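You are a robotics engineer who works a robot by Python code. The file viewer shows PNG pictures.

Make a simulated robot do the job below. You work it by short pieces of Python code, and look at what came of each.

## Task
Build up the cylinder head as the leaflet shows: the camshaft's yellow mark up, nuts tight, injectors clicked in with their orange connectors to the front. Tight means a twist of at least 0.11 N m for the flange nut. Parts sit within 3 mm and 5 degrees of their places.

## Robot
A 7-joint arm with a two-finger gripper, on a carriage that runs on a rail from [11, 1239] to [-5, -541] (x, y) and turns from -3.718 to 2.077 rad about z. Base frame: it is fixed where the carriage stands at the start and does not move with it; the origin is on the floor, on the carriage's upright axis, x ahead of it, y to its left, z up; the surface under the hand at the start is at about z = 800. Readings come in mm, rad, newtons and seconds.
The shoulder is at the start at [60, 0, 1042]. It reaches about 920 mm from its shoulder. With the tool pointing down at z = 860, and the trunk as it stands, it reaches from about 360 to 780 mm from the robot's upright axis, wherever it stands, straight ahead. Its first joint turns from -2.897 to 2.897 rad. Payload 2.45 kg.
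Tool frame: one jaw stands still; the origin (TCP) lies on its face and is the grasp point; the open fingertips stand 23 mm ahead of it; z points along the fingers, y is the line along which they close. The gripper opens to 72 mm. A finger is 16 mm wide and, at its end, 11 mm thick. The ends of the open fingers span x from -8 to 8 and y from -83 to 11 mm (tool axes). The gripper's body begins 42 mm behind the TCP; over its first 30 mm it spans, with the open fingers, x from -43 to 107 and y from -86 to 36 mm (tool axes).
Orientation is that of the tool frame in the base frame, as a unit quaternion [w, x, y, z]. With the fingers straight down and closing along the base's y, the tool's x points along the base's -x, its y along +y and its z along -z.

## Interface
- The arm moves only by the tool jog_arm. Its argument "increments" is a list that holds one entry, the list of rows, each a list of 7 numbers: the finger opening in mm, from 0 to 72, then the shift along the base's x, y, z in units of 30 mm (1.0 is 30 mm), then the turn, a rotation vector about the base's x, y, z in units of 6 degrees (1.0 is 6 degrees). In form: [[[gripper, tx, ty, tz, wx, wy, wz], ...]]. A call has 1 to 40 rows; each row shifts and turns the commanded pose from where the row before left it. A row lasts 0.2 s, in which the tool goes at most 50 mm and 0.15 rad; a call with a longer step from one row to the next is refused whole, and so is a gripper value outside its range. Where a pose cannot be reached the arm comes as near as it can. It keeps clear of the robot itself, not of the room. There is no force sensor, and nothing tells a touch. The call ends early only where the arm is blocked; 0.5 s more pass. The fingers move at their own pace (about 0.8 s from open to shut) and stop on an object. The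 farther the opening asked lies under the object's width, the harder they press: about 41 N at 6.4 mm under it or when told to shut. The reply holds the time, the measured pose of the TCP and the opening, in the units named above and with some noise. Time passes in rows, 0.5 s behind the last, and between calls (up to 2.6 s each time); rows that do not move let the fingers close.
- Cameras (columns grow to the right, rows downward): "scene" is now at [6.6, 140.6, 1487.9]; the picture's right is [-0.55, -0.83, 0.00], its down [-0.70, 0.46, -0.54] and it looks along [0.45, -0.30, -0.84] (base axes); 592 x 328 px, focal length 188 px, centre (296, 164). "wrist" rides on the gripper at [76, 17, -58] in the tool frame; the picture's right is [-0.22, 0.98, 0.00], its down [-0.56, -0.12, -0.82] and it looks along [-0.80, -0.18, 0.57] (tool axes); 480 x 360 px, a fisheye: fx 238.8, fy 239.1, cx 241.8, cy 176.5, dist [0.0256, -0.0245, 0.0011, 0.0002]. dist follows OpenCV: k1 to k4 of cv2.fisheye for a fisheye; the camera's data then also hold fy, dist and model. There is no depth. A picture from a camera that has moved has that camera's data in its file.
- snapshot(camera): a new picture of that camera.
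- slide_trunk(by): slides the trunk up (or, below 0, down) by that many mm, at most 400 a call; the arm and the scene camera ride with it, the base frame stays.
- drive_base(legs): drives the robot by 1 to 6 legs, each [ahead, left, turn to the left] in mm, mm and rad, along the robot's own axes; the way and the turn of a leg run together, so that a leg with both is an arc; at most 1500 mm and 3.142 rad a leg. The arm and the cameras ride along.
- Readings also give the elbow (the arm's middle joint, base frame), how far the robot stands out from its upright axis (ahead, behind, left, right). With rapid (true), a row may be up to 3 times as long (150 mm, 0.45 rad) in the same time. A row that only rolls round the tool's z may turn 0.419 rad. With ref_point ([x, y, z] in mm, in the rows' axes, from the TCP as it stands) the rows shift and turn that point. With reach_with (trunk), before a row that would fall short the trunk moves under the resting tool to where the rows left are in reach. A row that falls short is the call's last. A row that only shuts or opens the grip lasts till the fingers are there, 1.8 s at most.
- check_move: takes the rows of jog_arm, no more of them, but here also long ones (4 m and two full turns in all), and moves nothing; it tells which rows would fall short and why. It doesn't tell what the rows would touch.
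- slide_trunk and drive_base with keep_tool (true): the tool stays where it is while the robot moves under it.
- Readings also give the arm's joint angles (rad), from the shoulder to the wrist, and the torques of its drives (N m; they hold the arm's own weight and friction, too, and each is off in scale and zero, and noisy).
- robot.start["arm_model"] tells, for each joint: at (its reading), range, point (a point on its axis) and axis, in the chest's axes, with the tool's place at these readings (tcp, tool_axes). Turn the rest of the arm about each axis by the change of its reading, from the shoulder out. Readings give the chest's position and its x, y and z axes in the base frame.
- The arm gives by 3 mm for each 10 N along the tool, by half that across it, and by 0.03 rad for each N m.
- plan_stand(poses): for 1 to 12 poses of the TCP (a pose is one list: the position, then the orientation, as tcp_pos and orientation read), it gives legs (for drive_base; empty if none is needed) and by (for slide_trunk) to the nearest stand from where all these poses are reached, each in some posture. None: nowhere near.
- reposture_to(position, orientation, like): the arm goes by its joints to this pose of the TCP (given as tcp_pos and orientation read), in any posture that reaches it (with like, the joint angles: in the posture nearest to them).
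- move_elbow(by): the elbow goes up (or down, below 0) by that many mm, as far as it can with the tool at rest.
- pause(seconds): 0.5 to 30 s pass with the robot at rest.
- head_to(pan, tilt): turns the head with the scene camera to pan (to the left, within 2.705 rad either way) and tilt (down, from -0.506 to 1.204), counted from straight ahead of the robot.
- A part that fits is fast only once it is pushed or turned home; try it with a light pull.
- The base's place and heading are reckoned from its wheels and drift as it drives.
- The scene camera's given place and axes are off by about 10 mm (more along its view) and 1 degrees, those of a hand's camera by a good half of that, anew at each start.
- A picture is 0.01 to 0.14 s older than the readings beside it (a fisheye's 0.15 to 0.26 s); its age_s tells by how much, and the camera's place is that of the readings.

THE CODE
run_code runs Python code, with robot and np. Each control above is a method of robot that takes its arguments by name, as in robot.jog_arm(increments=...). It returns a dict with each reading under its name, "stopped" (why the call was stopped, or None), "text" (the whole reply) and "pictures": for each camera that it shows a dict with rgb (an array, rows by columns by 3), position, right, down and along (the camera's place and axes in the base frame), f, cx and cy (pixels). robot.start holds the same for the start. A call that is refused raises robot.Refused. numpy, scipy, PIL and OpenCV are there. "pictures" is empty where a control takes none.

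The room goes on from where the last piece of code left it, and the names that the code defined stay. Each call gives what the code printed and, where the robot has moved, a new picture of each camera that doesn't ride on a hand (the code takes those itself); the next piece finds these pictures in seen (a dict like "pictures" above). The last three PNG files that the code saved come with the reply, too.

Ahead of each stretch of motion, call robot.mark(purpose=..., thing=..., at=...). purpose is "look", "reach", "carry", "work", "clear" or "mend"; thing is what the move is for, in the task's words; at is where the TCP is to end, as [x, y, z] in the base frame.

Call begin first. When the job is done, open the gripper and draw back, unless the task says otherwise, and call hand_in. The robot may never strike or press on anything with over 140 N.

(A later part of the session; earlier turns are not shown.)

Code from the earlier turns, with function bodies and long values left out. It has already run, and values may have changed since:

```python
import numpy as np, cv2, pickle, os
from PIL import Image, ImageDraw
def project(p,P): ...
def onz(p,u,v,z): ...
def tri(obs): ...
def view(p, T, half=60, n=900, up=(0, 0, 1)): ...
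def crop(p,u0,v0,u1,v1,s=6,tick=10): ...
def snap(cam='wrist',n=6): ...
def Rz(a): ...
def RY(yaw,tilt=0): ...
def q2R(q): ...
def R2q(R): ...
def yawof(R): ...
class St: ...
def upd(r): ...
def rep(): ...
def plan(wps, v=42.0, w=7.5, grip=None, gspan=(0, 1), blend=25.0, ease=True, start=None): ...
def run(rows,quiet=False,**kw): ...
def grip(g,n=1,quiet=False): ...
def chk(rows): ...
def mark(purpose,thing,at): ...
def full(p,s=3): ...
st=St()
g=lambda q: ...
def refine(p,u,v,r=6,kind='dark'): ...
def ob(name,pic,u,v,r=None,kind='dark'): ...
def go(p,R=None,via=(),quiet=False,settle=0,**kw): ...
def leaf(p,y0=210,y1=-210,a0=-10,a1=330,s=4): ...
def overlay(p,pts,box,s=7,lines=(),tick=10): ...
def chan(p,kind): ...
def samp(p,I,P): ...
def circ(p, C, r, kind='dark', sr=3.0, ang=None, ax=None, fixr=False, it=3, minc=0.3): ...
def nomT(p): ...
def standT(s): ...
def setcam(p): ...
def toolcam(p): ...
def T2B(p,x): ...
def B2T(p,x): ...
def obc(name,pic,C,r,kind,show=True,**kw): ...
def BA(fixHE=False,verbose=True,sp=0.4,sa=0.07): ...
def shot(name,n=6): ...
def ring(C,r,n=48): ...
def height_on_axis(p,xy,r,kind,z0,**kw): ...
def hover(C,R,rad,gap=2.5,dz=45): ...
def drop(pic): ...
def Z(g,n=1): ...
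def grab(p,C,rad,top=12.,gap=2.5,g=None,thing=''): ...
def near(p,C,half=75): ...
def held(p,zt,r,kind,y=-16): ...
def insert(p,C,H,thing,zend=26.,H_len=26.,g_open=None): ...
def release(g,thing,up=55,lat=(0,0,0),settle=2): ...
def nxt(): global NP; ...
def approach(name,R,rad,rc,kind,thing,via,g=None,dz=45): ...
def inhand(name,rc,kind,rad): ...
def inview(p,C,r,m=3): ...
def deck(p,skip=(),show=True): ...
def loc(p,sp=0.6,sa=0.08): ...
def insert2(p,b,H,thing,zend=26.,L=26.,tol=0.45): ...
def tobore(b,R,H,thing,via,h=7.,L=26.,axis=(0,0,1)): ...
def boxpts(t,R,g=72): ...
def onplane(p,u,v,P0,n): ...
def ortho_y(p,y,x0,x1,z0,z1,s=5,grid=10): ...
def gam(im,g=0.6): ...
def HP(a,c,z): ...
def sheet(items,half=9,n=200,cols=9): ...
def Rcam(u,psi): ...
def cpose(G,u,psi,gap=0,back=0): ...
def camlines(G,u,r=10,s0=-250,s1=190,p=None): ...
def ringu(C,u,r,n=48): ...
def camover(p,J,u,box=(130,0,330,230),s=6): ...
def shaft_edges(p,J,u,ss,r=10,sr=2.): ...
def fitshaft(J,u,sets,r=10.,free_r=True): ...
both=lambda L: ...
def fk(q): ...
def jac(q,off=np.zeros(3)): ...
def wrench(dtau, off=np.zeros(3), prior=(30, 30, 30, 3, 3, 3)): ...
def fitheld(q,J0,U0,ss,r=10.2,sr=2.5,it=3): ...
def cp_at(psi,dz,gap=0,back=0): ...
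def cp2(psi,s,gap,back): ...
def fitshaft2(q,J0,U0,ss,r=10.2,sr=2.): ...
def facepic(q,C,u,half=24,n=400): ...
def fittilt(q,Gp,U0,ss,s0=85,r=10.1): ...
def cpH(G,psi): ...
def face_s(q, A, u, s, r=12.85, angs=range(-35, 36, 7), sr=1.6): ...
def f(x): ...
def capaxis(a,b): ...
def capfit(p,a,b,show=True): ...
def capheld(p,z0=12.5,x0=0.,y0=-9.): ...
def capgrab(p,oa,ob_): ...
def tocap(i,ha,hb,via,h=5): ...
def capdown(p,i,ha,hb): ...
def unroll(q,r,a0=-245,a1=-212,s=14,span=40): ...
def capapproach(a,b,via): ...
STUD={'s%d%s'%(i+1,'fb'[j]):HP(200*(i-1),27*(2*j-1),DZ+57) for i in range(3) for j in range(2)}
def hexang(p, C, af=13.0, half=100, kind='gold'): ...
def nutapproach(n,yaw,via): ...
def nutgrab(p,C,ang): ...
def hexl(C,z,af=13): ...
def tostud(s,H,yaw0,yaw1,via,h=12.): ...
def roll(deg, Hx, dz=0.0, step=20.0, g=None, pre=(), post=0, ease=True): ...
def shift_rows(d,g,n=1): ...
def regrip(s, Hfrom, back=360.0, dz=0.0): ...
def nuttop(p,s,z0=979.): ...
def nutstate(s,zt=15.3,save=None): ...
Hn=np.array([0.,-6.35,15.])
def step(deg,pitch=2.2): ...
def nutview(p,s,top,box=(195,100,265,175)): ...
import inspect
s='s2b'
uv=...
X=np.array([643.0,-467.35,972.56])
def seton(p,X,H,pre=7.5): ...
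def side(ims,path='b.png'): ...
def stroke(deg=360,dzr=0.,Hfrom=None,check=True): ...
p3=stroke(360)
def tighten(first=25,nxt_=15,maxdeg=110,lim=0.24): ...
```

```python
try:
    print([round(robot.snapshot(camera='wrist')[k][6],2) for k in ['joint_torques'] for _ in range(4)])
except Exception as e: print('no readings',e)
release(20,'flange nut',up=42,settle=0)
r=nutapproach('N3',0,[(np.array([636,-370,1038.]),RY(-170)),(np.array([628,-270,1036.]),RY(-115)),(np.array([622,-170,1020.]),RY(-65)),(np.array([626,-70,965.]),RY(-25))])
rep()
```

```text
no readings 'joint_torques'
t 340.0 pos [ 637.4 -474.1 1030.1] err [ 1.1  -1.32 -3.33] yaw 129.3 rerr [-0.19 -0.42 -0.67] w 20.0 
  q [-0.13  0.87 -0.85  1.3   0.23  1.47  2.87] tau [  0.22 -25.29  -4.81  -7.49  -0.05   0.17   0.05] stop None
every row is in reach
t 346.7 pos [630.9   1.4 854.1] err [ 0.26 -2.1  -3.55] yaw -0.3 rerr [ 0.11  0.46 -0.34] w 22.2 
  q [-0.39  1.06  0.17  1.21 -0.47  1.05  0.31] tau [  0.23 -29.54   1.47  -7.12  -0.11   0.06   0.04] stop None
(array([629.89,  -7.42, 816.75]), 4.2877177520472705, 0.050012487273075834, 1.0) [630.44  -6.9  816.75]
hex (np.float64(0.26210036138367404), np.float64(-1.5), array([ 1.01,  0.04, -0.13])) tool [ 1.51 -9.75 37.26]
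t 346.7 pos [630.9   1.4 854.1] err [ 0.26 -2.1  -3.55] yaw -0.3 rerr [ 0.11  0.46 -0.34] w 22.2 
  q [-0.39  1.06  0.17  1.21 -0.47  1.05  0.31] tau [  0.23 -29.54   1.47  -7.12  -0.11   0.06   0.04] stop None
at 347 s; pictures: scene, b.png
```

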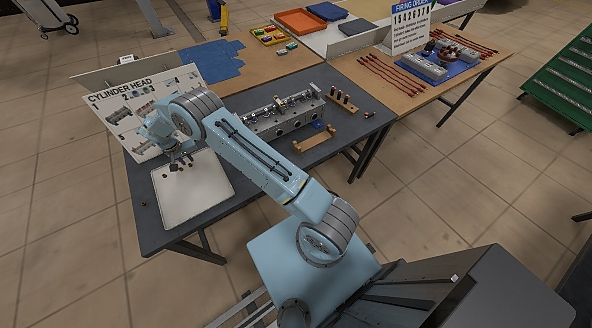

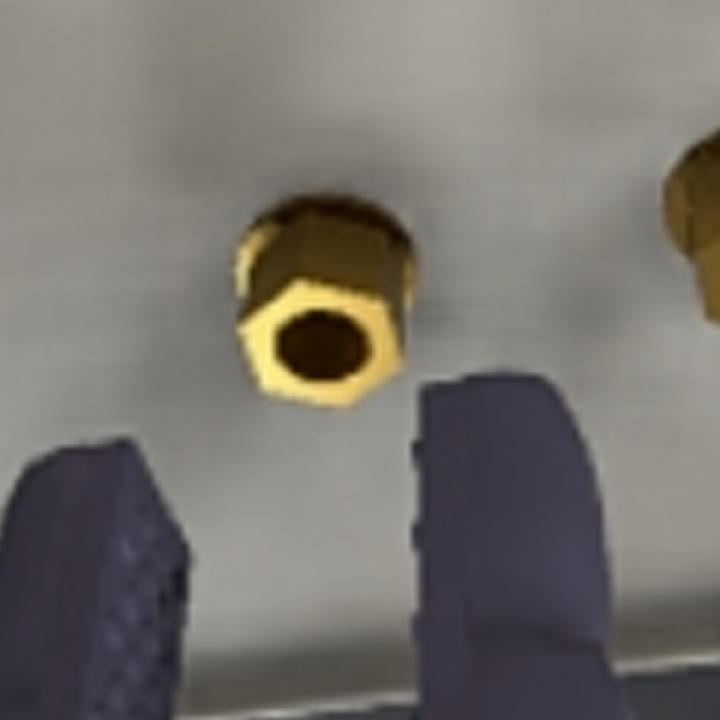

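```python
def heldnut(p):
    tc=toolcam(p); best=None
    for zt in np.arange(13,17.6,0.5):
        o=circ(tc,[15.1-zt,-6.2-0.3*(zt-15.1),zt],4.2,'dark',sr=1.8)
        if o is not None and o[2]<0.15 and abs(o[1]-4.27)<0.35: print(zt,o[0],round(o[1],2),round(o[2],2))
def studview(p,s,H,save='b.png'):
    S=STUD[s]; box=(205,85,265,170); im=gam(crop(p,*box,s=8,tick=0),0.6); d=ImageDraw.Draw(im)
    for L,col in [(ring(T2B(p,H),4.2),(255,0,0)),(ring(S,3.0),(0,255,255)),(ring(S-[0,0,9],4),(0,255,0))]:
        uv=(project(p,L)-box[:2])*8
        for x in uv: d.point(tuple(x),fill=col); d.point((x[0]+1,x[1]),fill=col)
    im.save(save); o=circ(p,S,3.0,'bright',sr=1.5); print('stud',o,S); return o
q,H=nutgrab(*r)
y0=yawof(st.cR); s='s1f'
if abs(H[0])<2 and abs(H[1]+6.3)<1 and 10.5<st.w<13.5:
    H=np.array([0.,-6.2,15.2])
    p=tostud(s,H,y0,165,[[618,-90,975],[598,-175,1030]])
    if p is not None: heldnut(p); o=studview(p,s,H)
rep()
```

```text
t 348.6 pos [629.3   0.2 832. ] err [ 0.26 -1.2  -3.7 ] yaw -0.9 rerr [ 0.12  0.34 -0.24] w 12.2 
  q [-0.39  1.09  0.17  1.22 -0.45  1.    0.34] tau [ -0.03 -29.62   1.42  -7.36  -0.15   0.15   0.  ] stop None
held (array([ 0.05, -6.42, 15.  ]), 4.255884001520529, 0.08442225657646052, 0.7916666666666666) [ 0.18 -8.25 15.  ] 831.768343866913
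24 every row is in reach
t 354.1 pos [ 590.1 -272.8 1009.3] err [ 0.81 -1.98 -3.36] yaw 164.6 rerr [-0.34  0.04 -0.4 ] w 12.2 
  q [ 0.49  0.72  0.83  1.66 -0.94  1.22 -2.67] tau [ -0.19 -22.23   5.28  -7.15   0.03   0.06  -0.02] stop None
deck marks ['i1', 'i2']
loc [ 0.29  0.21 -0.59  0.04 -0.01  0.02] {'i1': 0.1, 'i2': 0.2}
stud in tool [-0.61 -6.37 35.97] nut [ 0.  -6.2 15.2]
13.5 [ 1.61 -5.65 13.5 ] 4.26 0.14
14.0 [ 1.07 -5.82 14.  ] 4.29 0.15
stud (array([ 592.12, -267.73,  972.56]), 1.799381819917414, 0.1953645021834447, 0.9583333333333334) [ 590.7  -266.73  972.56]
t 354.1 pos [ 590.1 -272.8 1009.3] err [ 0.81 -1.98 -3.36] yaw 164.6 rerr [-0.34  0.04 -0.4 ] w 12.2 
  q [ 0.49  0.72  0.83  1.66 -0.94  1.22 -2.67] tau [ -0.19 -22.23   5.28  -7.15   0.03   0.06  -0.02] stop None
at 354 s; pictures: scene, a.png, b.png
```

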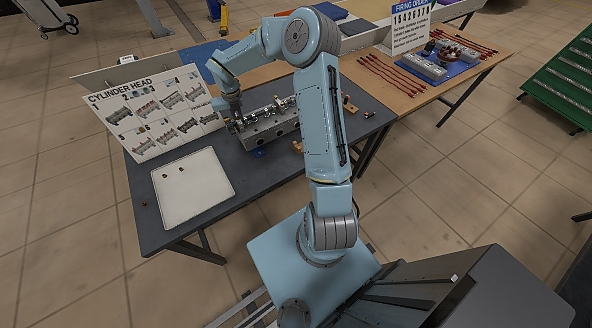

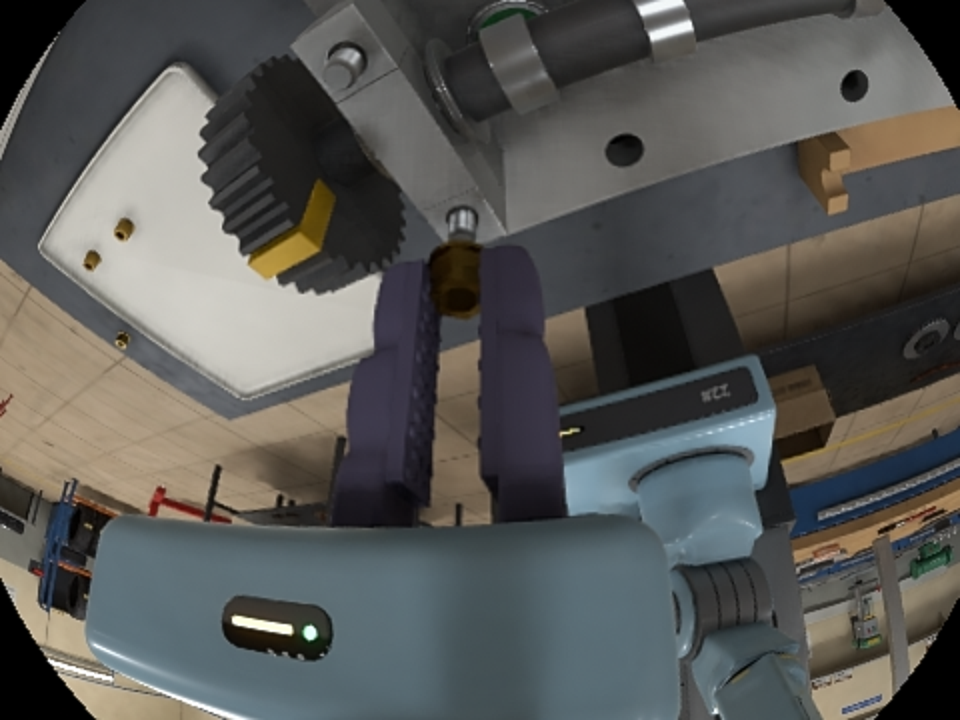

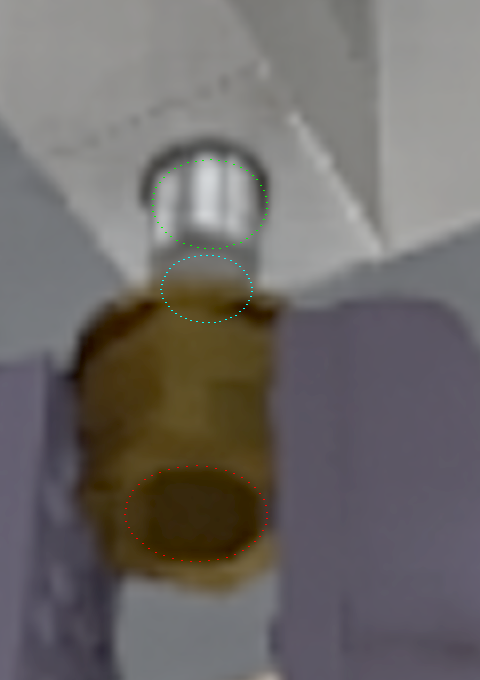

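```python
H=np.array([0.,-6.2,15.0])
seton(p,STUD[s],H)
p1=nutstate(s,15.0); v1=nutview(p1,s,p1['top'][2])
if p1['T'][0][2]<996.3:
    mark('work','flange nut',st.pos); roll(-360,H,dz=-0.8,step=16)
    p2=nutstate(s,15.0); side([v1,nutview(p2,s,p2['T'][0][2]-15)])
else: side([v1])
rep()
```

```text
corr [-0.55  0.32 -0.  ] gap 8.968616088409043
t 355.4 pos [ 589.6 -271.3  994.8] err [ 0.85 -0.8  -1.39] yaw 164.5 rerr [-0.34  0.04 -0.51] w 12.2 
  q [ 0.48  0.74  0.81  1.67 -0.95  1.18 -2.64] tau [ -1.19 -19.77   5.41  -6.03   0.16  -0.3   -0.03] stop None
F [ 0.42  2.08 -5.45  0.03 -0.26  0.01]
yaw 164.5 top 979.87 r 4.31 tool [ 0.   -6.1  15.05] tcpz 994.94 err [ 0.85 -0.8  -1.39] tau7 -0.03 tau2 -19.8 q7 -2.64 w 12.2 ['i1', 'i2']
yaw 164.8 top 977.32 r 4.31 tool [-0.25 -6.25 15.25] tcpz 992.59 err [ 0.95 -2.1  -2.49] tau7 0.03 tau2 -20.3 q7 2.68 w 12.2 []
t 360.6 pos [ 589.7 -272.6  992.9] err [ 0.95 -2.1  -2.49] yaw 164.8 rerr [-0.13 -0.1  -0.17] w 12.2 
  q [-0.51  0.71 -0.73  1.68  0.24  1.13  2.68] tau [ -0.97 -20.34  -2.95  -6.1    0.15   0.54   0.03] stop None
at 361 s; pictures: scene, b.png
```

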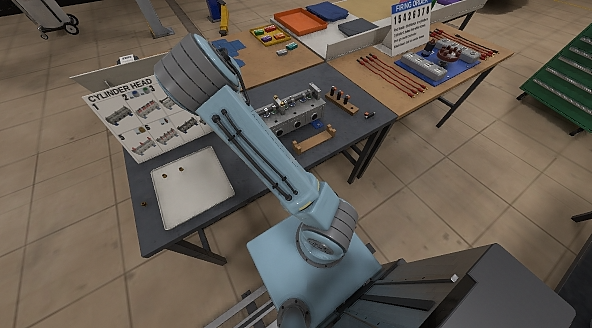

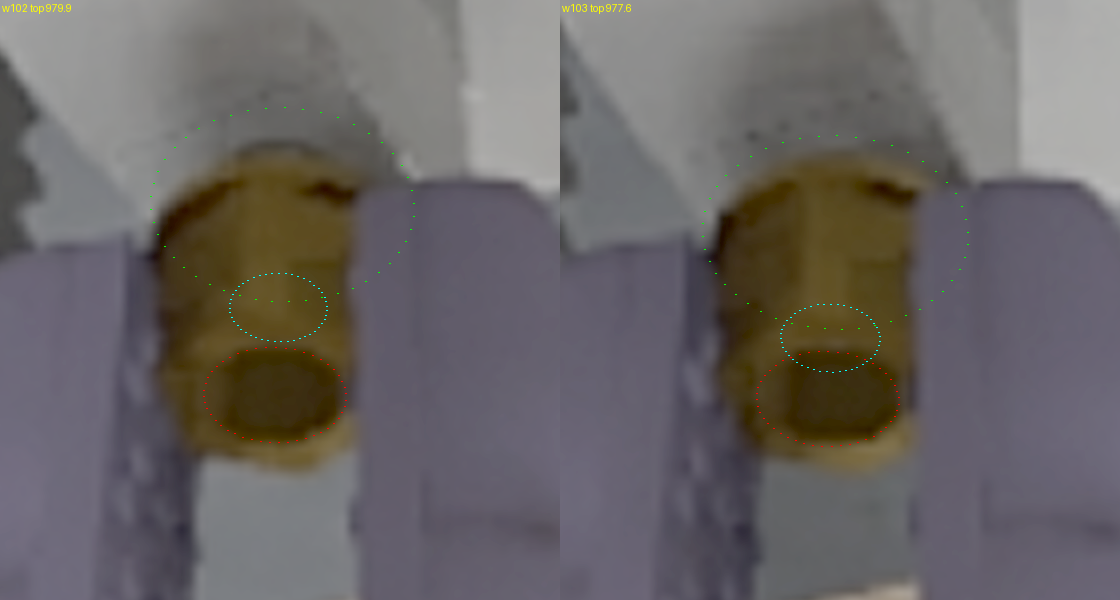

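```python
def rundown(H,dz0=2.2,last=345):
    ps=[]
    for k,(deg,dzr,Hf) in enumerate([(360,dz0,H),(360,0.3,None),(last,0.3,None)]):
        pk=stroke(deg,dzr,Hf)
        if pk is None: return False
        ps.append(nutview(pk,s,pk['top'][2])); side(ps)
        if st.tau[6]>0.14 or st.pos[2]<987.5: print('early torque or low'); return False
    return True
if rundown(H): t=tighten(20,12,70)
rep()
```

```text
yaw 164.8 top 978.74 r 4.19 tool [ 0.64 -6.31 16.04] tcpz 994.81 err [ 0.17 -1.17 -3.29] tau7 -0.03 tau2 -22.4 q7 -2.65 w 12.1 ['i1', 'i2']
after: tau7 0.03 z 992.6 err [ 1.27 -1.17 -3.74] q7 2.698 w 12.1
yaw 164.7 top 977.48 r 4.28 tool [ 0.7  -6.4  15.03] tcpz 992.53 err [ 0.15  0.02 -3.84] tau7 -0.03 tau2 -21.5 q7 -2.63 w 12.1 ['i1', 'i2']
after: tau7 -0.02 z 990.5 err [ 0.55 -0.88 -4.89] q7 2.69 w 12.1
yaw 164.5 top 976.05 r 4.25 tool [ 0.56 -6.37 14.51] tcpz 990.57 err [ 0.42 -1.39 -4.89] tau7 -0.06 tau2 -21.9 q7 -2.62 w 11.8 ['i1', 'i2']
after: tau7 0.07 z 989.2 err [-0.02 -0.97 -5.29] q7 2.498 w 11.8
yaw 160.0 tau7 0.11 yawerr -0.62 w 11.8 z 989.7 errz -4.7
yaw 150.0 tau7 0.15 yawerr -0.02 w 11.8 z 989.5 errz -4.9
yaw 140.0 tau7 0.39 yawerr 0.01 w 11.8 z 990.2 errz -4.2
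total 40 q7 2.896
t 403.4 pos [ 586.5 -271.3  990.2] err [ 0.46 -1.06 -4.15] yaw 140.0 rerr [-0.15 -0.07  0.01] w 11.8 
  q [-0.66  0.83 -1.    1.69  0.43  1.26  2.9 ] tau [  0.17 -21.12  -5.88  -5.54   0.24   0.16   0.39] stop None
at 403 s; pictures: scene, b.png
```

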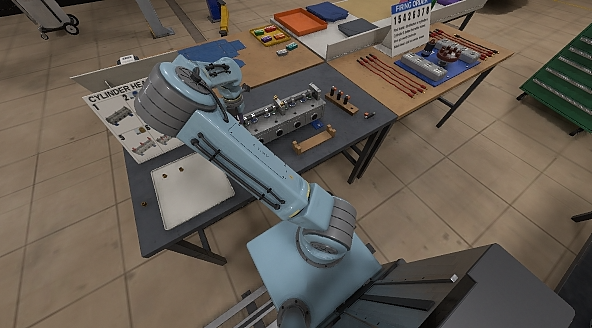

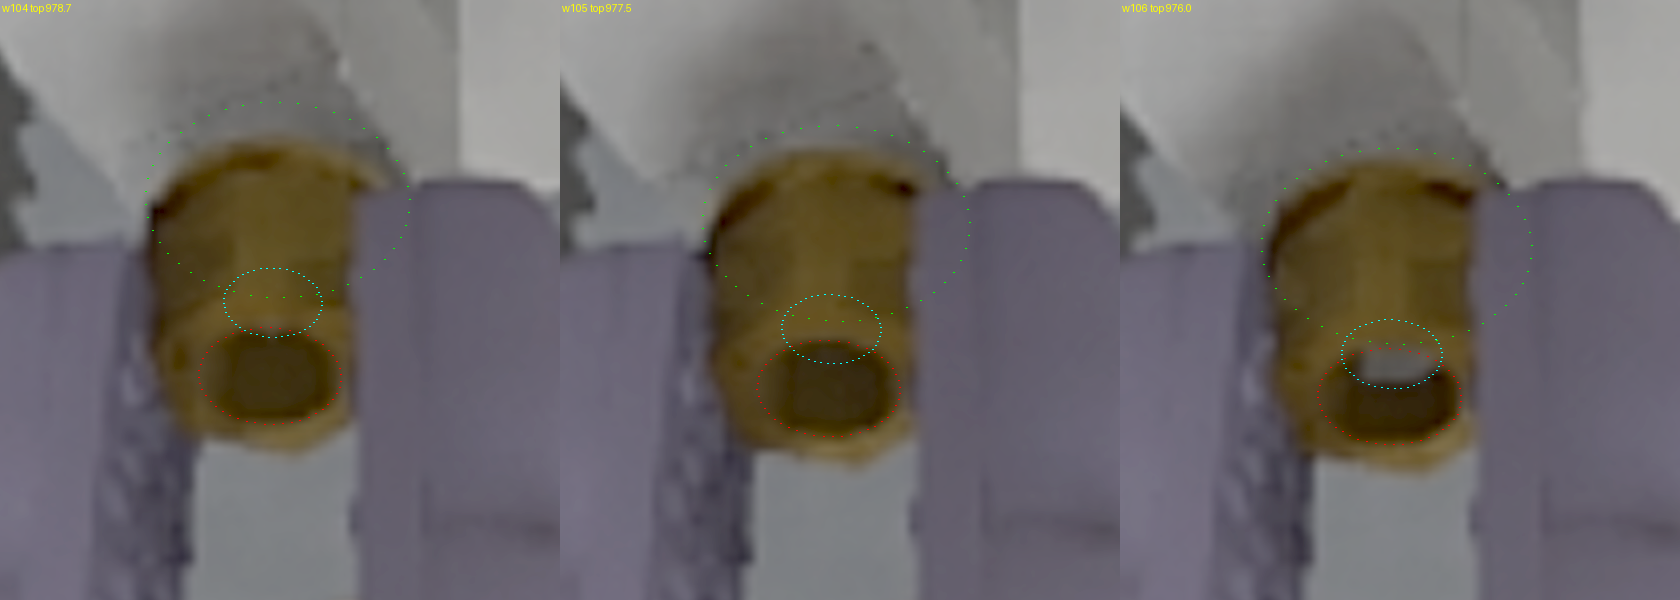

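```python
release(20,'flange nut',up=44,settle=0)
st.cp=st.pos-np.array([0.4,-1.2,-1.5])
r=nutapproach('N4',0,[(np.array([596,-200,1038.]),RY(-170)),(np.array([606,-120,1020.]),RY(-115)),(np.array([616,-50,985.]),RY(-65)),(np.array([626,10,940.]),RY(-25))])
rep()
```

```text
t 404.9 pos [ 585.5 -272.6 1032. ] err [ 0.23 -1.44 -6.35] yaw 139.5 rerr [-0.15 -0.07 -0.5 ] w 20.1 
  q [-0.74  0.87 -1.21  1.65  0.43  1.47  2.77] tau [ -0.25 -21.14  -6.63  -6.45  -0.05   0.21   0.06] stop None
every row is in reach
t 411.5 pos [631.2  43.2 855.7] err [ 0.21 -0.44 -2.  ] yaw -0.5 rerr [ 0.11  0.11 -0.46] w 22.1 
  q [-0.57  1.1  -0.08  1.09 -0.21  1.13  0.18] tau [ -0.34 -30.19  -0.41  -7.71  -0.15   0.1    0.05] stop None
(array([629.16,  34.1 , 816.8 ]), 4.251728954107037, 0.09483540533122614, 1.0) [630.79  33.24 816.8 ]
hex (np.float64(0.3308676885559459), np.float64(-1.5), array([ 0.99,  0.08, -0.24])) tool [ 2.52 -9.26 39.27]
t 411.5 pos [631.2  43.2 855.7] err [ 0.21 -0.44 -2.  ] yaw -0.5 rerr [ 0.11  0.11 -0.46] w 22.1 
  q [-0.57  1.1  -0.08  1.09 -0.21  1.13  0.18] tau [ -0.34 -30.19  -0.41  -7.71  -0.15   0.1    0.05] stop None
at 411 s; pictures: scene, b.png
```

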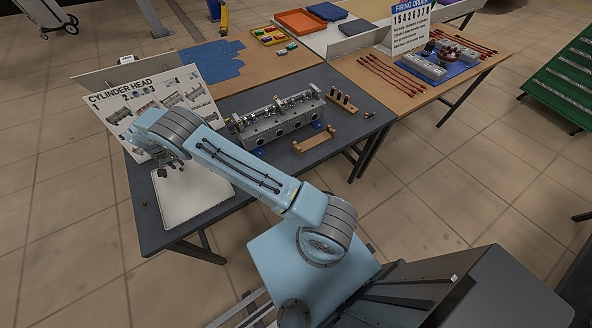

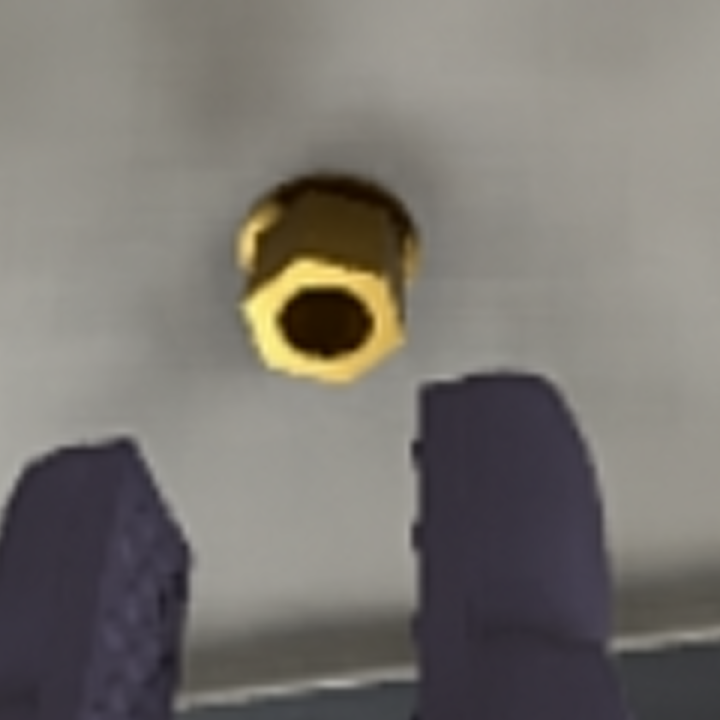

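```python
q,H=nutgrab(*r)
y0=yawof(st.cR); s='s1b'
if abs(H[0])<2 and abs(H[1]+6.3)<1 and 10.5<st.w<13.5:
    H=np.array([0.,-6.2,15.2])
    p=tostud(s,H,y0,170,[[632,-60,965],[640,-170,1032]])
    if p is not None: heldnut(p); o=studview(p,s,H)
rep()
```

```text
t 413.3 pos [628.6  41.1 833.3] err [ 0.11 -0.93 -0.43] yaw -1.0 rerr [-0.11  0.23 -0.42] w 11.8 
  q [-0.57  1.13 -0.08  1.1  -0.2   1.07  0.2 ] tau [ -0.12 -30.32  -0.39  -7.63  -0.18   0.14  -0.01] stop None
held (array([-1.81, -6.42, 16.57]), 4.337567069640449, 0.08480780260178378, 0.8055555555555556) [ 0.11 -6.78 16.57] 833.3594328365311
25 every row is in reach
t 419.0 pos [ 645.3 -273.3 1012.3] err [ 1.48 -1.87 -0.36] yaw 169.4 rerr [-0.13 -0.22 -0.55] w 11.8 
  q [ 0.29  0.76  0.57  1.42 -0.79  1.27 -2.96] tau [ -0.04 -25.1    4.07  -7.85   0.01   0.1    0.02] stop None
deck marks ['i1', 'i2']
loc [ 0.05  0.78  0.16  0.02  0.   -0.01] {'i1': 0.2, 'i2': 0.1}
stud in tool [-0.46 -6.04 39.92] nut [ 0.  -6.2 15.2]
13.0 [ 2.06 -5.23 13.  ] 4.23 0.11
13.5 [ 1.52 -5.39 13.5 ] 4.26 0.11
14.0 [ 0.98 -5.54 14.  ] 4.29 0.11
14.5 [ 0.44 -5.7  14.5 ] 4.32 0.11
15.0 [-0.09 -5.85 15.  ] 4.35 0.11
15.5 [-0.63 -6.01 15.5 ] 4.38 0.11
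16.0 [-1.17 -6.16 16.  ] 4.4 0.12
16.5 [-1.71 -6.32 16.5 ] 4.43 0.11
17.0 [-2.25 -6.47 17.  ] 4.46 0.11
17.5 [-2.79 -6.63 17.5 ] 4.49 0.12
stud (array([ 645.17, -265.58,  972.56]), 2.947636953609807, 0.16404523349038613, 0.5555555555555556) [ 644.7  -267.22  972.56]
t 419.0 pos [ 645.3 -273.3 1012.3] err [ 1.48 -1.87 -0.36] yaw 169.4 rerr [-0.13 -0.22 -0.55] w 11.8 
  q [ 0.29  0.76  0.57  1.42 -0.79  1.27 -2.96] tau [ -0.04 -25.1    4.07  -7.85   0.01   0.1    0.02] stop None
at 419 s; pictures: scene, a.png, b.png
```

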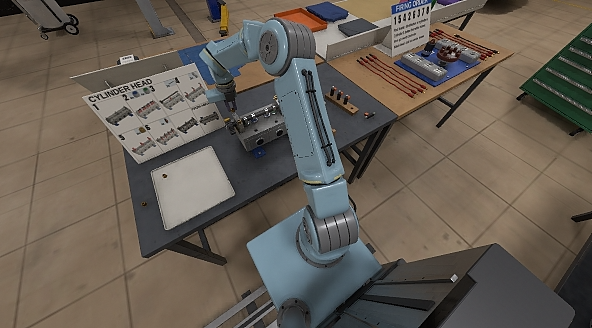

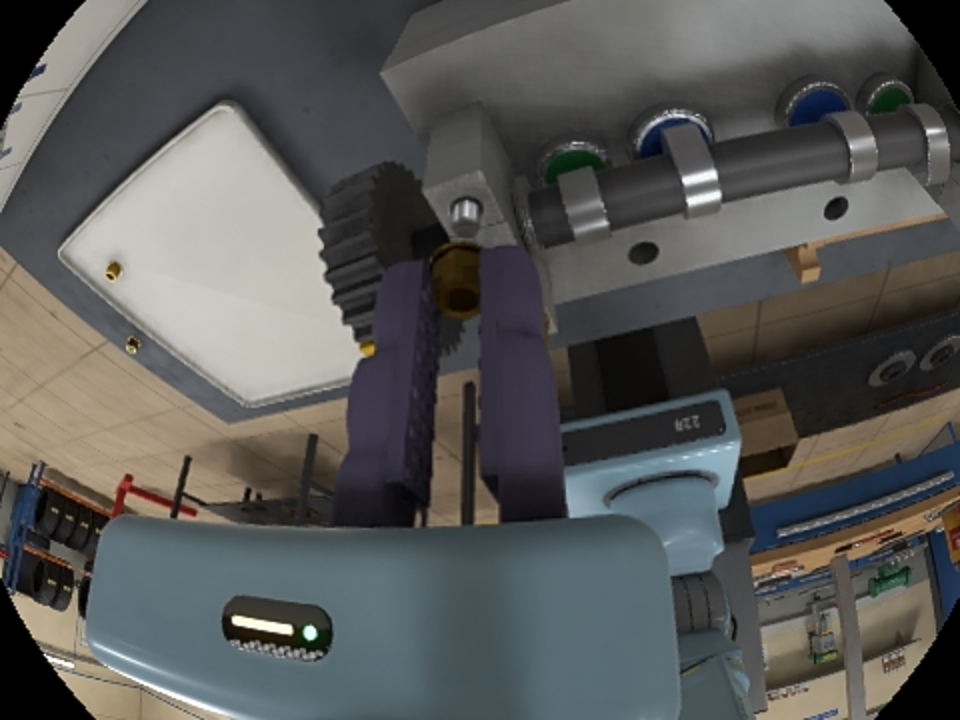

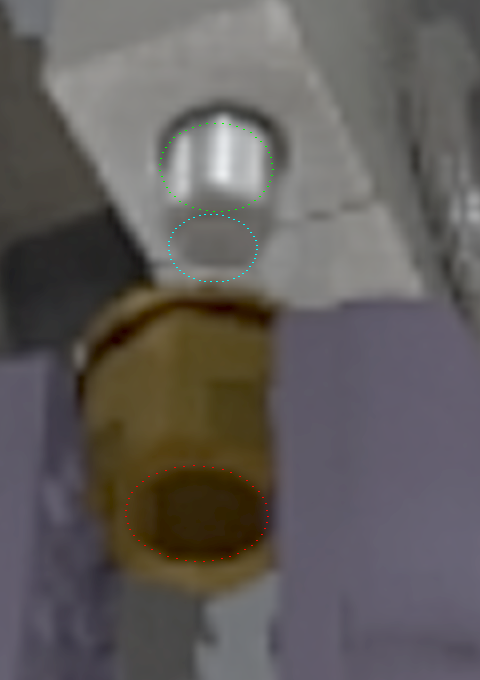

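```python
H=np.array([-1.3,-6.2,16.1])
seton(p,STUD[s],H)
p1=nutstate(s,16.1); v1=nutview(p1,s,p1['top'][2])
if p1['T'][0][2]<997.5:
    H1=B2T(p1,p1['top']); H=np.array([0.5*(H[0]+H1[0]),-6.2,16.]) if abs(H1[0]-H[0])<1.5 else H
    mark('work','flange nut',st.pos); roll(-365,H,dz=-0.8,step=16)
    p2=nutstate(s,16.0); side([v1,nutview(p2,s,p2['T'][0][2]-16)])
else: side([v1])
rep()
```

```text
corr [ 0.79 -0.31  0.  ] gap 11.816648227525178
t 420.3 pos [ 644.8 -273.5  996.8] err [ 0.19 -1.76  3.45] yaw 169.4 rerr [-0.13 -0.22 -0.55] w 11.8 
  q [ 0.29  0.78  0.56  1.44 -0.79  1.24 -2.93] tau [ -0.64 -21.44   3.76  -5.78   0.13   0.05  -0.04] stop None
F [-1.01  0.97 -6.75  0.02 -0.21  0.06]
yaw 169.4 top 980.15 r 4.36 tool [-1.6  -6.09 16.36] tcpz 996.52 err [ 0.19 -1.76  3.45] tau7 -0.04 tau2 -21.4 q7 -2.93 w 11.8 ['i1', 'i2']
yaw 164.3 top 977.65 r 4.31 tool [-1.93 -6.12 16.61] tcpz 994.26 err [ 0.44 -1.85  1.15] tau7 0.04 tau2 -22.5 q7 2.44 w 11.8 []
t 425.5 pos [ 644.5 -273.6  993.7] err [ 0.44 -1.85  1.15] yaw 164.3 rerr [-0.01 -0.11 -0.74] w 11.8 
  q [-0.58  0.96 -1.04  1.44  0.43  1.46  2.44] tau [ -0.59 -22.51  -5.79  -5.45   0.36  -0.15   0.04] stop None
at 425 s; pictures: scene, b.png
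```

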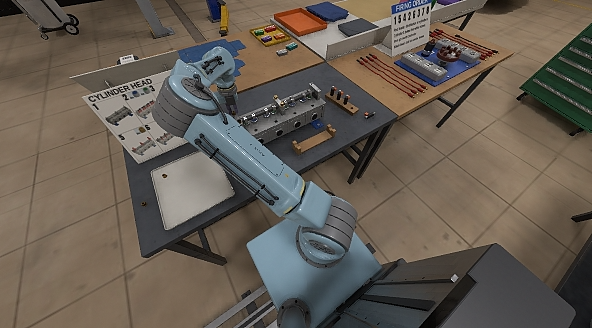

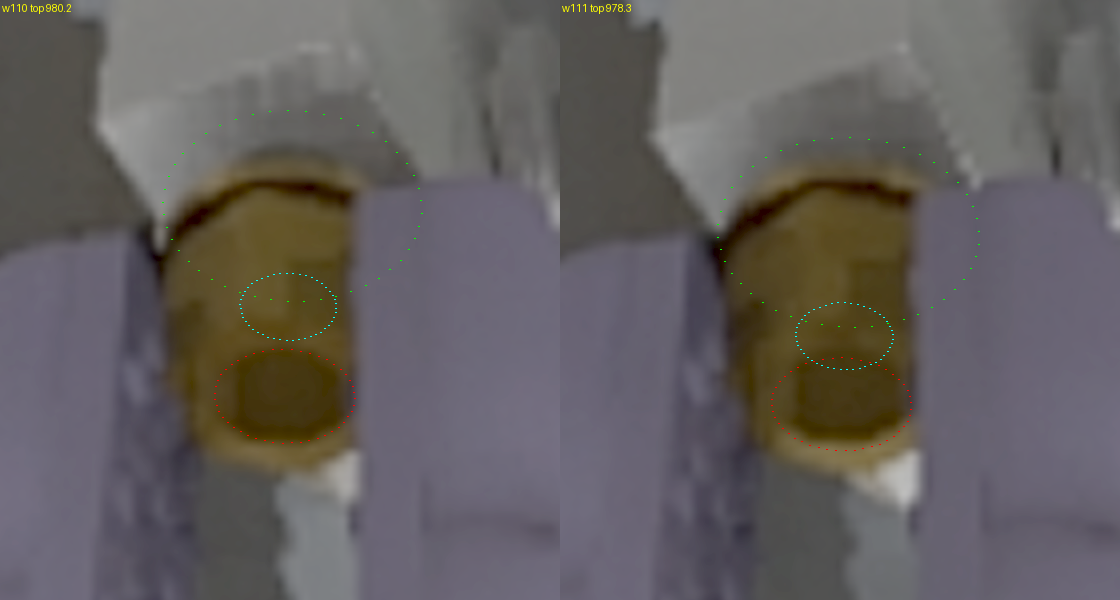

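```python
if rundown(H,dz0=2.2,last=350): t=tighten(15,12,70)
rep()
```

```text
yaw 164.5 top 978.68 r 4.33 tool [-0.56 -5.7  16.73] tcpz 995.42 err [ 0.56 -2.59  1.35] tau7 0.05 tau2 -25.2 q7 -2.84 w 12.0 ['i1', 'i2']
after: tau7 0.05 z 995.0 err [ 0.96 -2.49  1.5 ] q7 2.45 w 12.0
yaw 164.3 top 977.51 r 4.10 tool [ 0.37 -6.21 15.23] tcpz 992.77 err [ 0.24 -1.2  -0.8 ] tau7 -0.04 tau2 -25.5 q7 -2.83 w 12.0 ['i1', 'i2']
after: tau7 0.04 z 991.5 err [ 1.24 -2.5  -1.05] q7 2.449 w 12.0
yaw 164.4 top 976.31 r 4.27 tool [-0.37 -6.4  14.89] tcpz 991.22 err [ 1.81 -0.52 -1.85] tau7 0.03 tau2 -24.8 q7 -2.83 w 12.3 ['i1', 'i2']
after: tau7 0.02 z 988.8 err [ 2.02 -0.92 -2.83] q7 2.311 w 12.3
yaw 160.0 tau7 0.15 yawerr -0.51 w 12.3 z 989.6 errz -2.0
yaw 150.0 tau7 0.35 yawerr -0.27 w 12.3 z 990.1 errz -1.4
total 25 q7 2.651
t 467.8 pos [ 641.8 -272.7  990.1] err [ 0.95 -0.95 -1.44] yaw 149.7 rerr [-0.17 -0.19 -0.27] w 12.3 
  q [-0.61  0.99 -1.1   1.46  0.47  1.48  2.65] tau [  0.11 -24.37  -7.57  -5.6    0.09   0.32   0.35] stop None
at 468 s; pictures: scene, b.png
```

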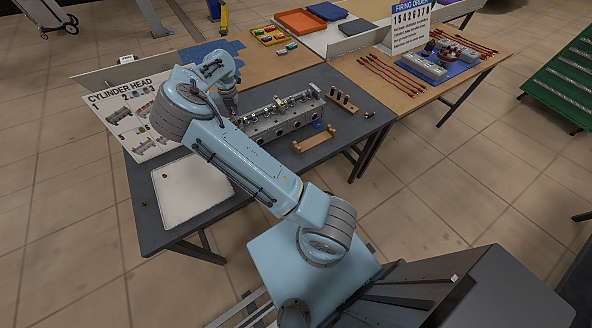

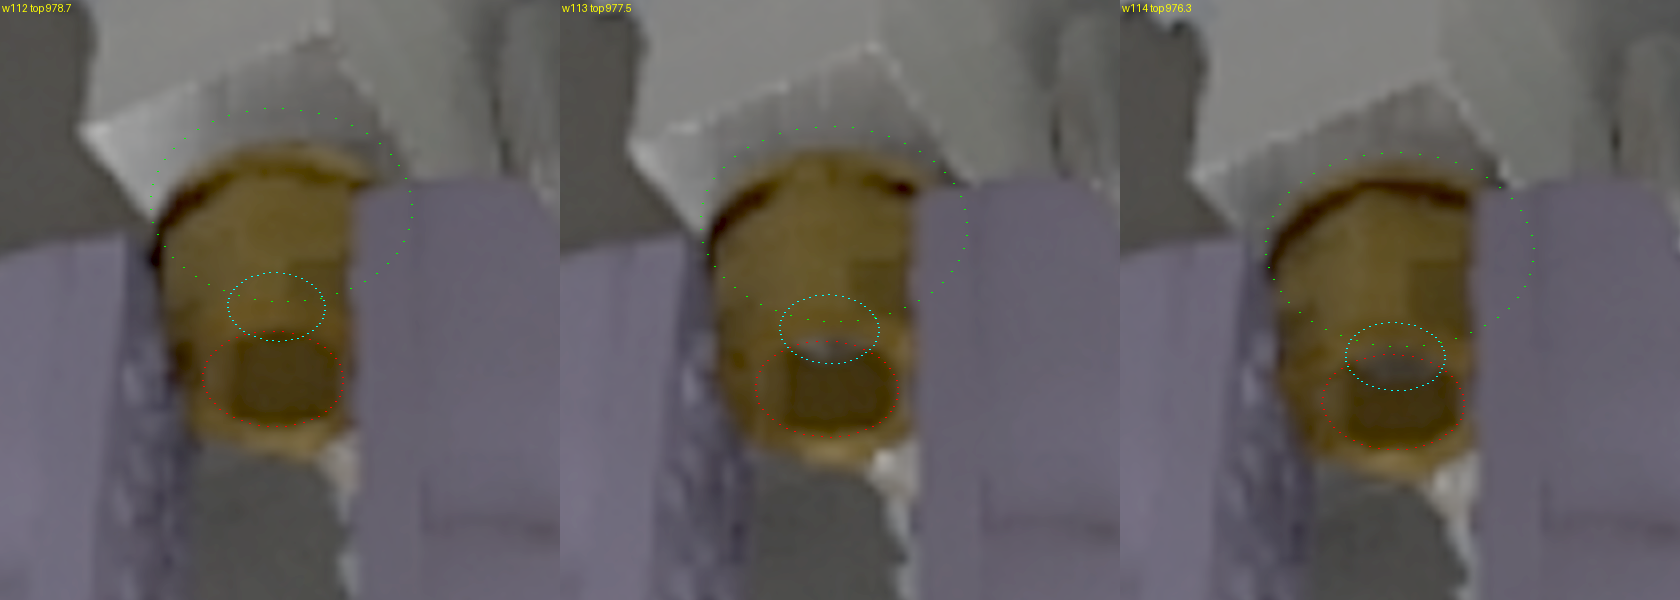

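```python
release(20,'flange nut',up=44,settle=0)
st.cp=st.pos-np.array([0.4,-1.2,-1.5])
r=nutapproach('N5',0,[(np.array([640,-190,1038.]),RY(-165)),(np.array([636,-100,1020.]),RY(-115)),(np.array([634,-10,985.]),RY(-65)),(np.array([634,70,940.]),RY(-25))])
rep()
```

```text
t 469.2 pos [ 641.2 -274.2 1034.3] err [ 0.95 -1.41 -1.24] yaw 149.1 rerr [-0.12 -0.44 -0.85] w 20.0 
  q [-0.61  0.93 -1.12  1.41  0.38  1.57  2.66] tau [  0.12 -23.88  -6.54  -6.21   0.02   0.17   0.01] stop None
every row is in reach
t 475.3 pos [635.7 110.5 855.6] err [ 0.2  -1.03 -2.1 ] yaw -0.7 rerr [ 0.11  0.23 -0.69] w 21.9 
  q [-0.65  1.24 -0.12  0.78 -0.25  1.34  0.19] tau [ -0.2  -31.97  -0.57  -8.03  -0.15   0.05   0.04] stop None
(array([634.85, 100.91, 816.8 ]), 4.238531000351406, 0.04845612154777523, 1.0) [635.3  101.13 816.8 ]
hex (np.float64(0.32406721115922066), np.float64(-16.0), array([ 0.98,  0.09, -0.16])) tool [ 1.42 -9.99 38.55]
t 475.3 pos [635.7 110.5 855.6] err [ 0.2  -1.03 -2.1 ] yaw -0.7 rerr [ 0.11  0.23 -0.69] w 21.9 
  q [-0.65  1.24 -0.12  0.78 -0.25  1.34  0.19] tau [ -0.2  -31.97  -0.57  -8.03  -0.15   0.05   0.04] stop None
at 475 s; pictures: scene, b.png
```

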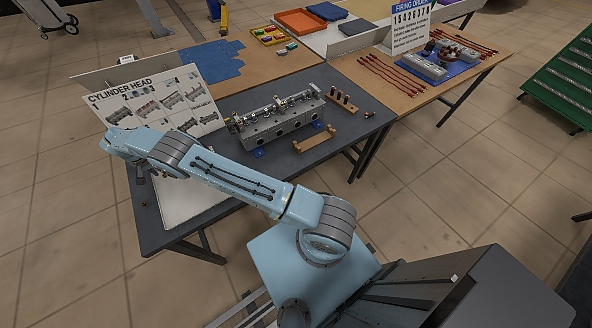

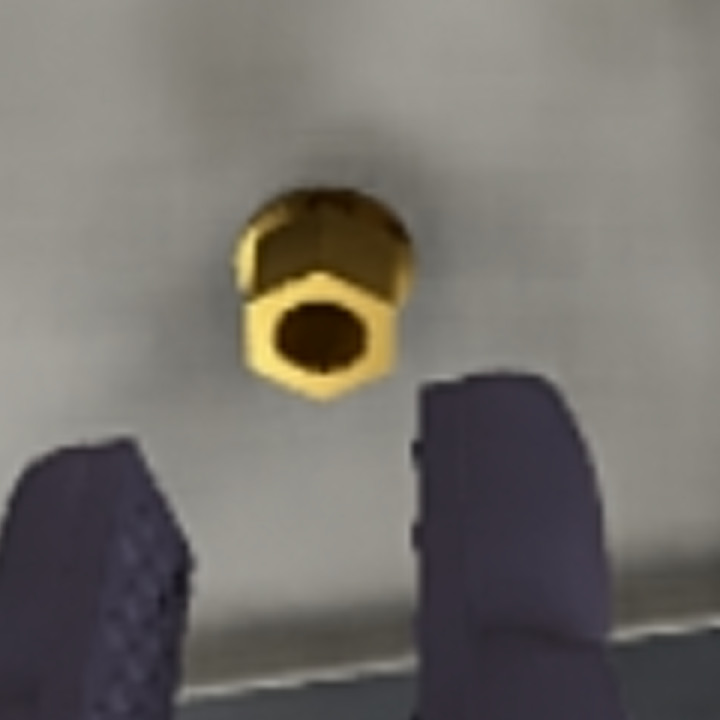

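```python
q,H=nutgrab(*r)
y0=yawof(st.cR); s='s3f'
if abs(H[0])<2.3 and abs(H[1]+6.3)<1 and 10.5<st.w<13.5:
    Hp=H.copy(); H=np.array([0.,-6.2,15.2])
    p=tostud(s,H,y0,135,[[620,-20,955],[595,-165,1032],[585,-420,1038]])
    if p is not None:
        heldnut(p); o=studview(p,s,H)
        print(robot.check_move(increments=[[[0.,0,-0.0,-0.6,0,0,0]]+[[0.,0,0,0,0,0,-65/6]]*6])['text'])
rep()
```

```text
t 477.7 pos [636.7 109.  830. ] err [ 0.76  0.11 -4.45] yaw -16.0 rerr [ 0.16  0.33 -0.71] w 12.1 
  q [-0.66  1.27 -0.16  0.78 -0.19  1.3   0.44] tau [ -0.13 -31.79  -0.68  -8.23  -0.17   0.16   0.01] stop None
held (array([ 1.72, -5.81, 13.59]), 4.119141211401525, 0.08502056013684856, 0.9722222222222222) [-0.37 -7.6  13.59] 830.4082245578448
24 would fall short: row 22 (row 22: joint 7 at its end (1 is at the shoulder); short by 4.0 mm and 0.017 rad; another posture of the arm reaches the last pose; with reach_with the robot looks for a place from which the rows are in reach)
t 477.7 pos [636.7 109.  830. ] err [ 0.76  0.11 -4.45] yaw -16.0 rerr [ 0.16  0.33 -0.71] w 12.1 
  q [-0.66  1.27 -0.16  0.78 -0.19  1.3   0.44] tau [ -0.13 -31.79  -0.68  -8.23  -0.17   0.16   0.01] stop None
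at 478 s; pictures: scene
```

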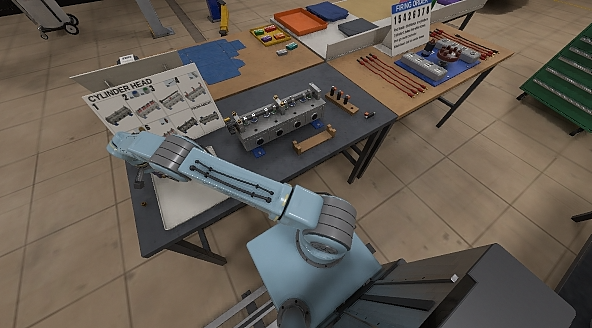

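```python
def probe(s,yaw1,total,H=np.array([0,-6.2,15.])):
    Rg=RY(yaw1); t=STUD[s]+[0,0,7]-Rg@H; y0=yawof(st.cR)
    pts=[st.cp+[0,0,100],np.array([595,-165,1032.]),np.array([590,-420,1038.]),t]; ys=[y0,y0+(yaw1-y0)*.4,y0+(yaw1-y0)*.7,yaw1]
    rows=[]; cp=st.cp.copy(); cy=y0
    for P,y in zip(pts,ys): rows.append([0.]+list((P-cp)/30)+[0,0,(y-cy)/6]); cp=P; cy=y
    n=13
    for k in range(n):
        y=cy-total/n; P=STUD[s]+[0,0,7]-RY(y)@H; rows.append([0.]+list((P-cp)/30)+[0,0,(y-cy)/6]); cp=P; cy=y
    return robot.check_move(increments=[[[float(x) for x in r] for r in rows]])['text']
for ss in ['s3f','s3b']:
    for y1 in [130,125,118]:
        print(ss,y1,probe(ss,y1,390))
```

```text
s3f 130 every row is in reach
s3f 125 every row is in reach
s3f 118 every row is in reach
s3b 130 would fall short: row 4 (row 4: joint 7 at its end (1 is at the shoulder); short by 5.0 mm and 0.017 rad; another posture of the arm reaches the last pose; with reach_with the robot looks for a place from which the rows are in reach)
s3b 125 every row is in reach
s3b 118 every row is in reach
at 478 s; pictures: scene
```

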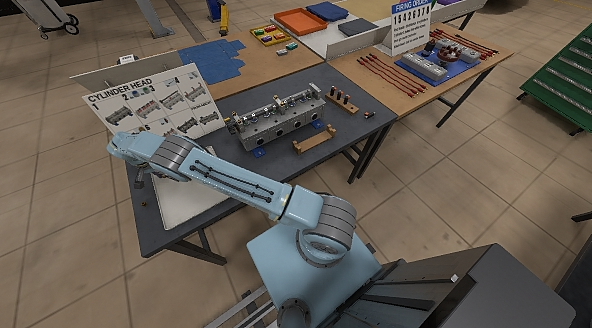

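```python
H=np.array([0.8,-6.1,14.4])
p=tostud(s,H,y0,124,[[620,-20,955],[595,-165,1032],[585,-420,1038]])
if p is not None: heldnut(p); o=studview(p,s,H)
rep()
```

```text
24 every row is in reach
t 483.3 pos [ 583.2 -668.6 1009.2] err [ 1.46 -1.04 -2.66] yaw 123.1 rerr [-0.26  0.01 -0.87] w 12.1 
  q [ 0.81  0.89  0.41  1.11 -0.76  1.43 -2.98] tau [ -0.18 -28.26   3.01  -8.27   0.02   0.05   0.  ] stop None
deck marks []
no marks
stud in tool [ 0.7  -4.96 36.78] nut [ 0.8 -6.1 14.4]
13.0 [ 2.33 -5.61 13.  ] 4.1 0.08
13.5 [ 1.8  -5.76 13.5 ] 4.12 0.08
14.0 [ 1.26 -5.92 14.  ] 4.15 0.08
14.5 [ 0.72 -6.08 14.5 ] 4.18 0.08
15.0 [ 0.19 -6.23 15.  ] 4.21 0.08
15.5 [-0.35 -6.39 15.5 ] 4.24 0.08
16.0 [-0.89 -6.55 16.  ] 4.26 0.08
16.5 [-1.42 -6.7  16.5 ] 4.29 0.08
17.0 [-1.96 -6.86 17.  ] 4.32 0.08
17.5 [-2.5  -7.02 17.5 ] 4.35 0.08
stud (array([ 587.64, -667.81,  972.56]), 2.677561449008548, 0.09869413764956492, 0.9166666666666666) [ 587.04 -666.71  972.56]
t 483.3 pos [ 583.2 -668.6 1009.2] err [ 1.46 -1.04 -2.66] yaw 123.1 rerr [-0.26  0.01 -0.87] w 12.1 
  q [ 0.81  0.89  0.41  1.11 -0.76  1.43 -2.98] tau [ -0.18 -28.26   3.01  -8.27   0.02   0.05   0.  ] stop None
at 483 s; pictures: scene, a.png, b.png
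```

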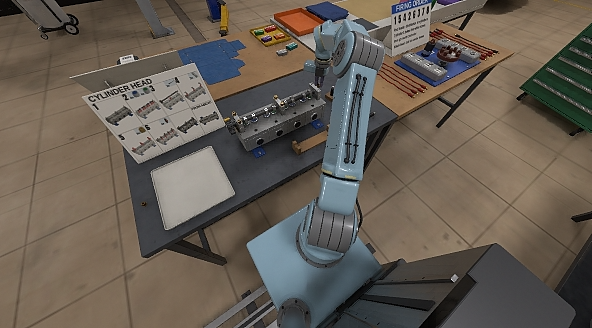

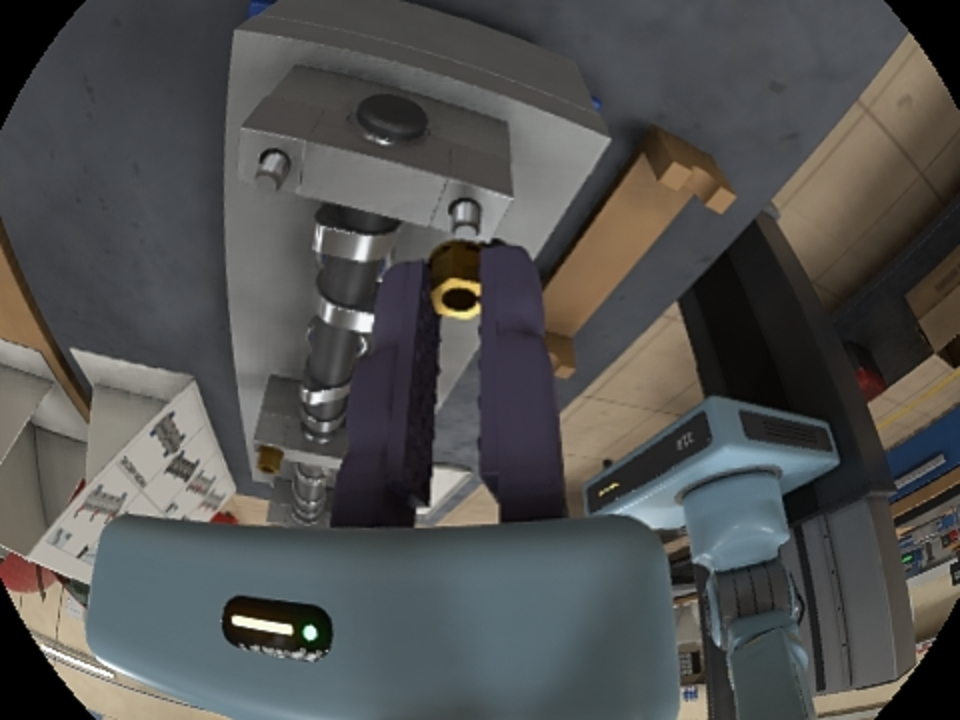

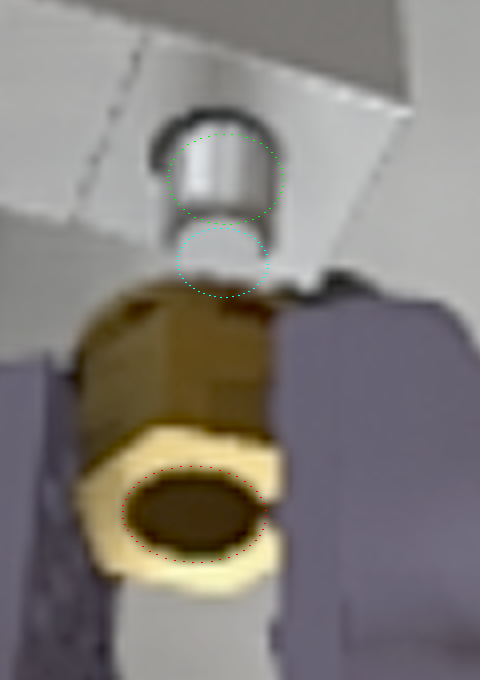

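```python
def twostuds(p,names=('s3f','s3b'),off=(0,0,0)):
    ims=[]
    for n in names:
        S=STUD[n]+np.array(off); c=project(p,S[None]-[0,0,4])[0]; box=(int(c[0])-18,int(c[1])-20,int(c[0])+18,int(c[1])+20); im=crop(p,*box,s=16,tick=0); d=ImageDraw.Draw(im)
        for L,col in [(ring(S,3.0),(0,255,255)),(ring(S-[0,0,1.0],4.0),(255,0,0)),(ring(S-[0,0,9],4),(0,255,0))]:
            uv=(project(p,L)-box[:2])*16
            for x in uv: d.ellipse((x[0]-1,x[1]-1,x[0]+1,x[1]+1),fill=col)
        ims.append(im); print(n,box,(project(p,S[None])[0]-box[:2])*16)
    side(ims)
twostuds(p)
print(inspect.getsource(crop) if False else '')
```

```text
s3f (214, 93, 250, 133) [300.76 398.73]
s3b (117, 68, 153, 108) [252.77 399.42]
at 483 s; pictures: b.png
```

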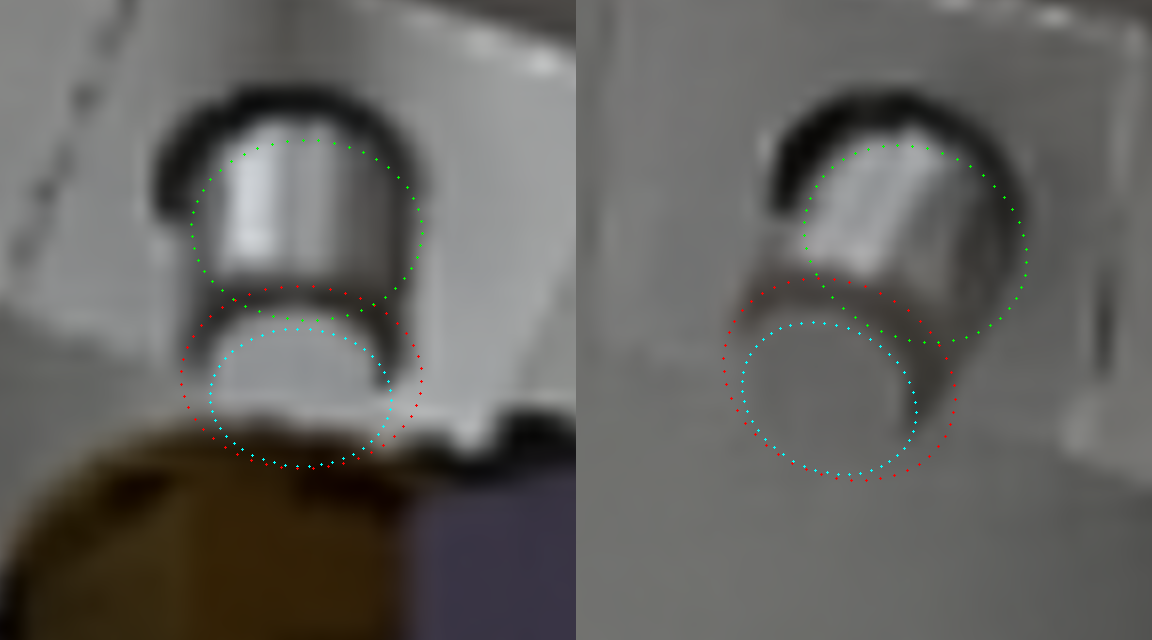

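```python
uv=project(p,STUD[s][None])[0]+np.array([-0.5,-1.1]); X=np.array(onz(p,uv,972.56)).reshape(-1)[:3]; print(X,STUD[s])
assert np.linalg.norm(X-STUD[s])<1.6
H=np.array([0.7,-6.1,14.5])
seton(p,X,H)
p1=nutstate(s,14.5); v1=nutview(p1,s,p1['T'][0][2]-14.5)
if p1['T'][0][2]<996.0:
    mark('work','flange nut',st.pos); roll(-365,H,dz=-0.8,step=16)
    p2=nutstate(s,14.5); side([v1,nutview(p2,s,p2['T'][0][2]-14.5)])
else: side([v1])
rep()
```

```text
Traceback (most recent call last):
  File "code121", line 1, in <module>
    uv=project(p,STUD[s][None])[0]+np.array([-0.5,-1.1]); X=np.array(onz(p,uv,972.56)).reshape(-1)[:3]; print(X,STUD[s])
                                                                     ~~~^^^^^^^^^^^^^
TypeError: onz() missing 1 required positional argument: 'z'
at 483 s; pictures: none, as the robot has not moved
```

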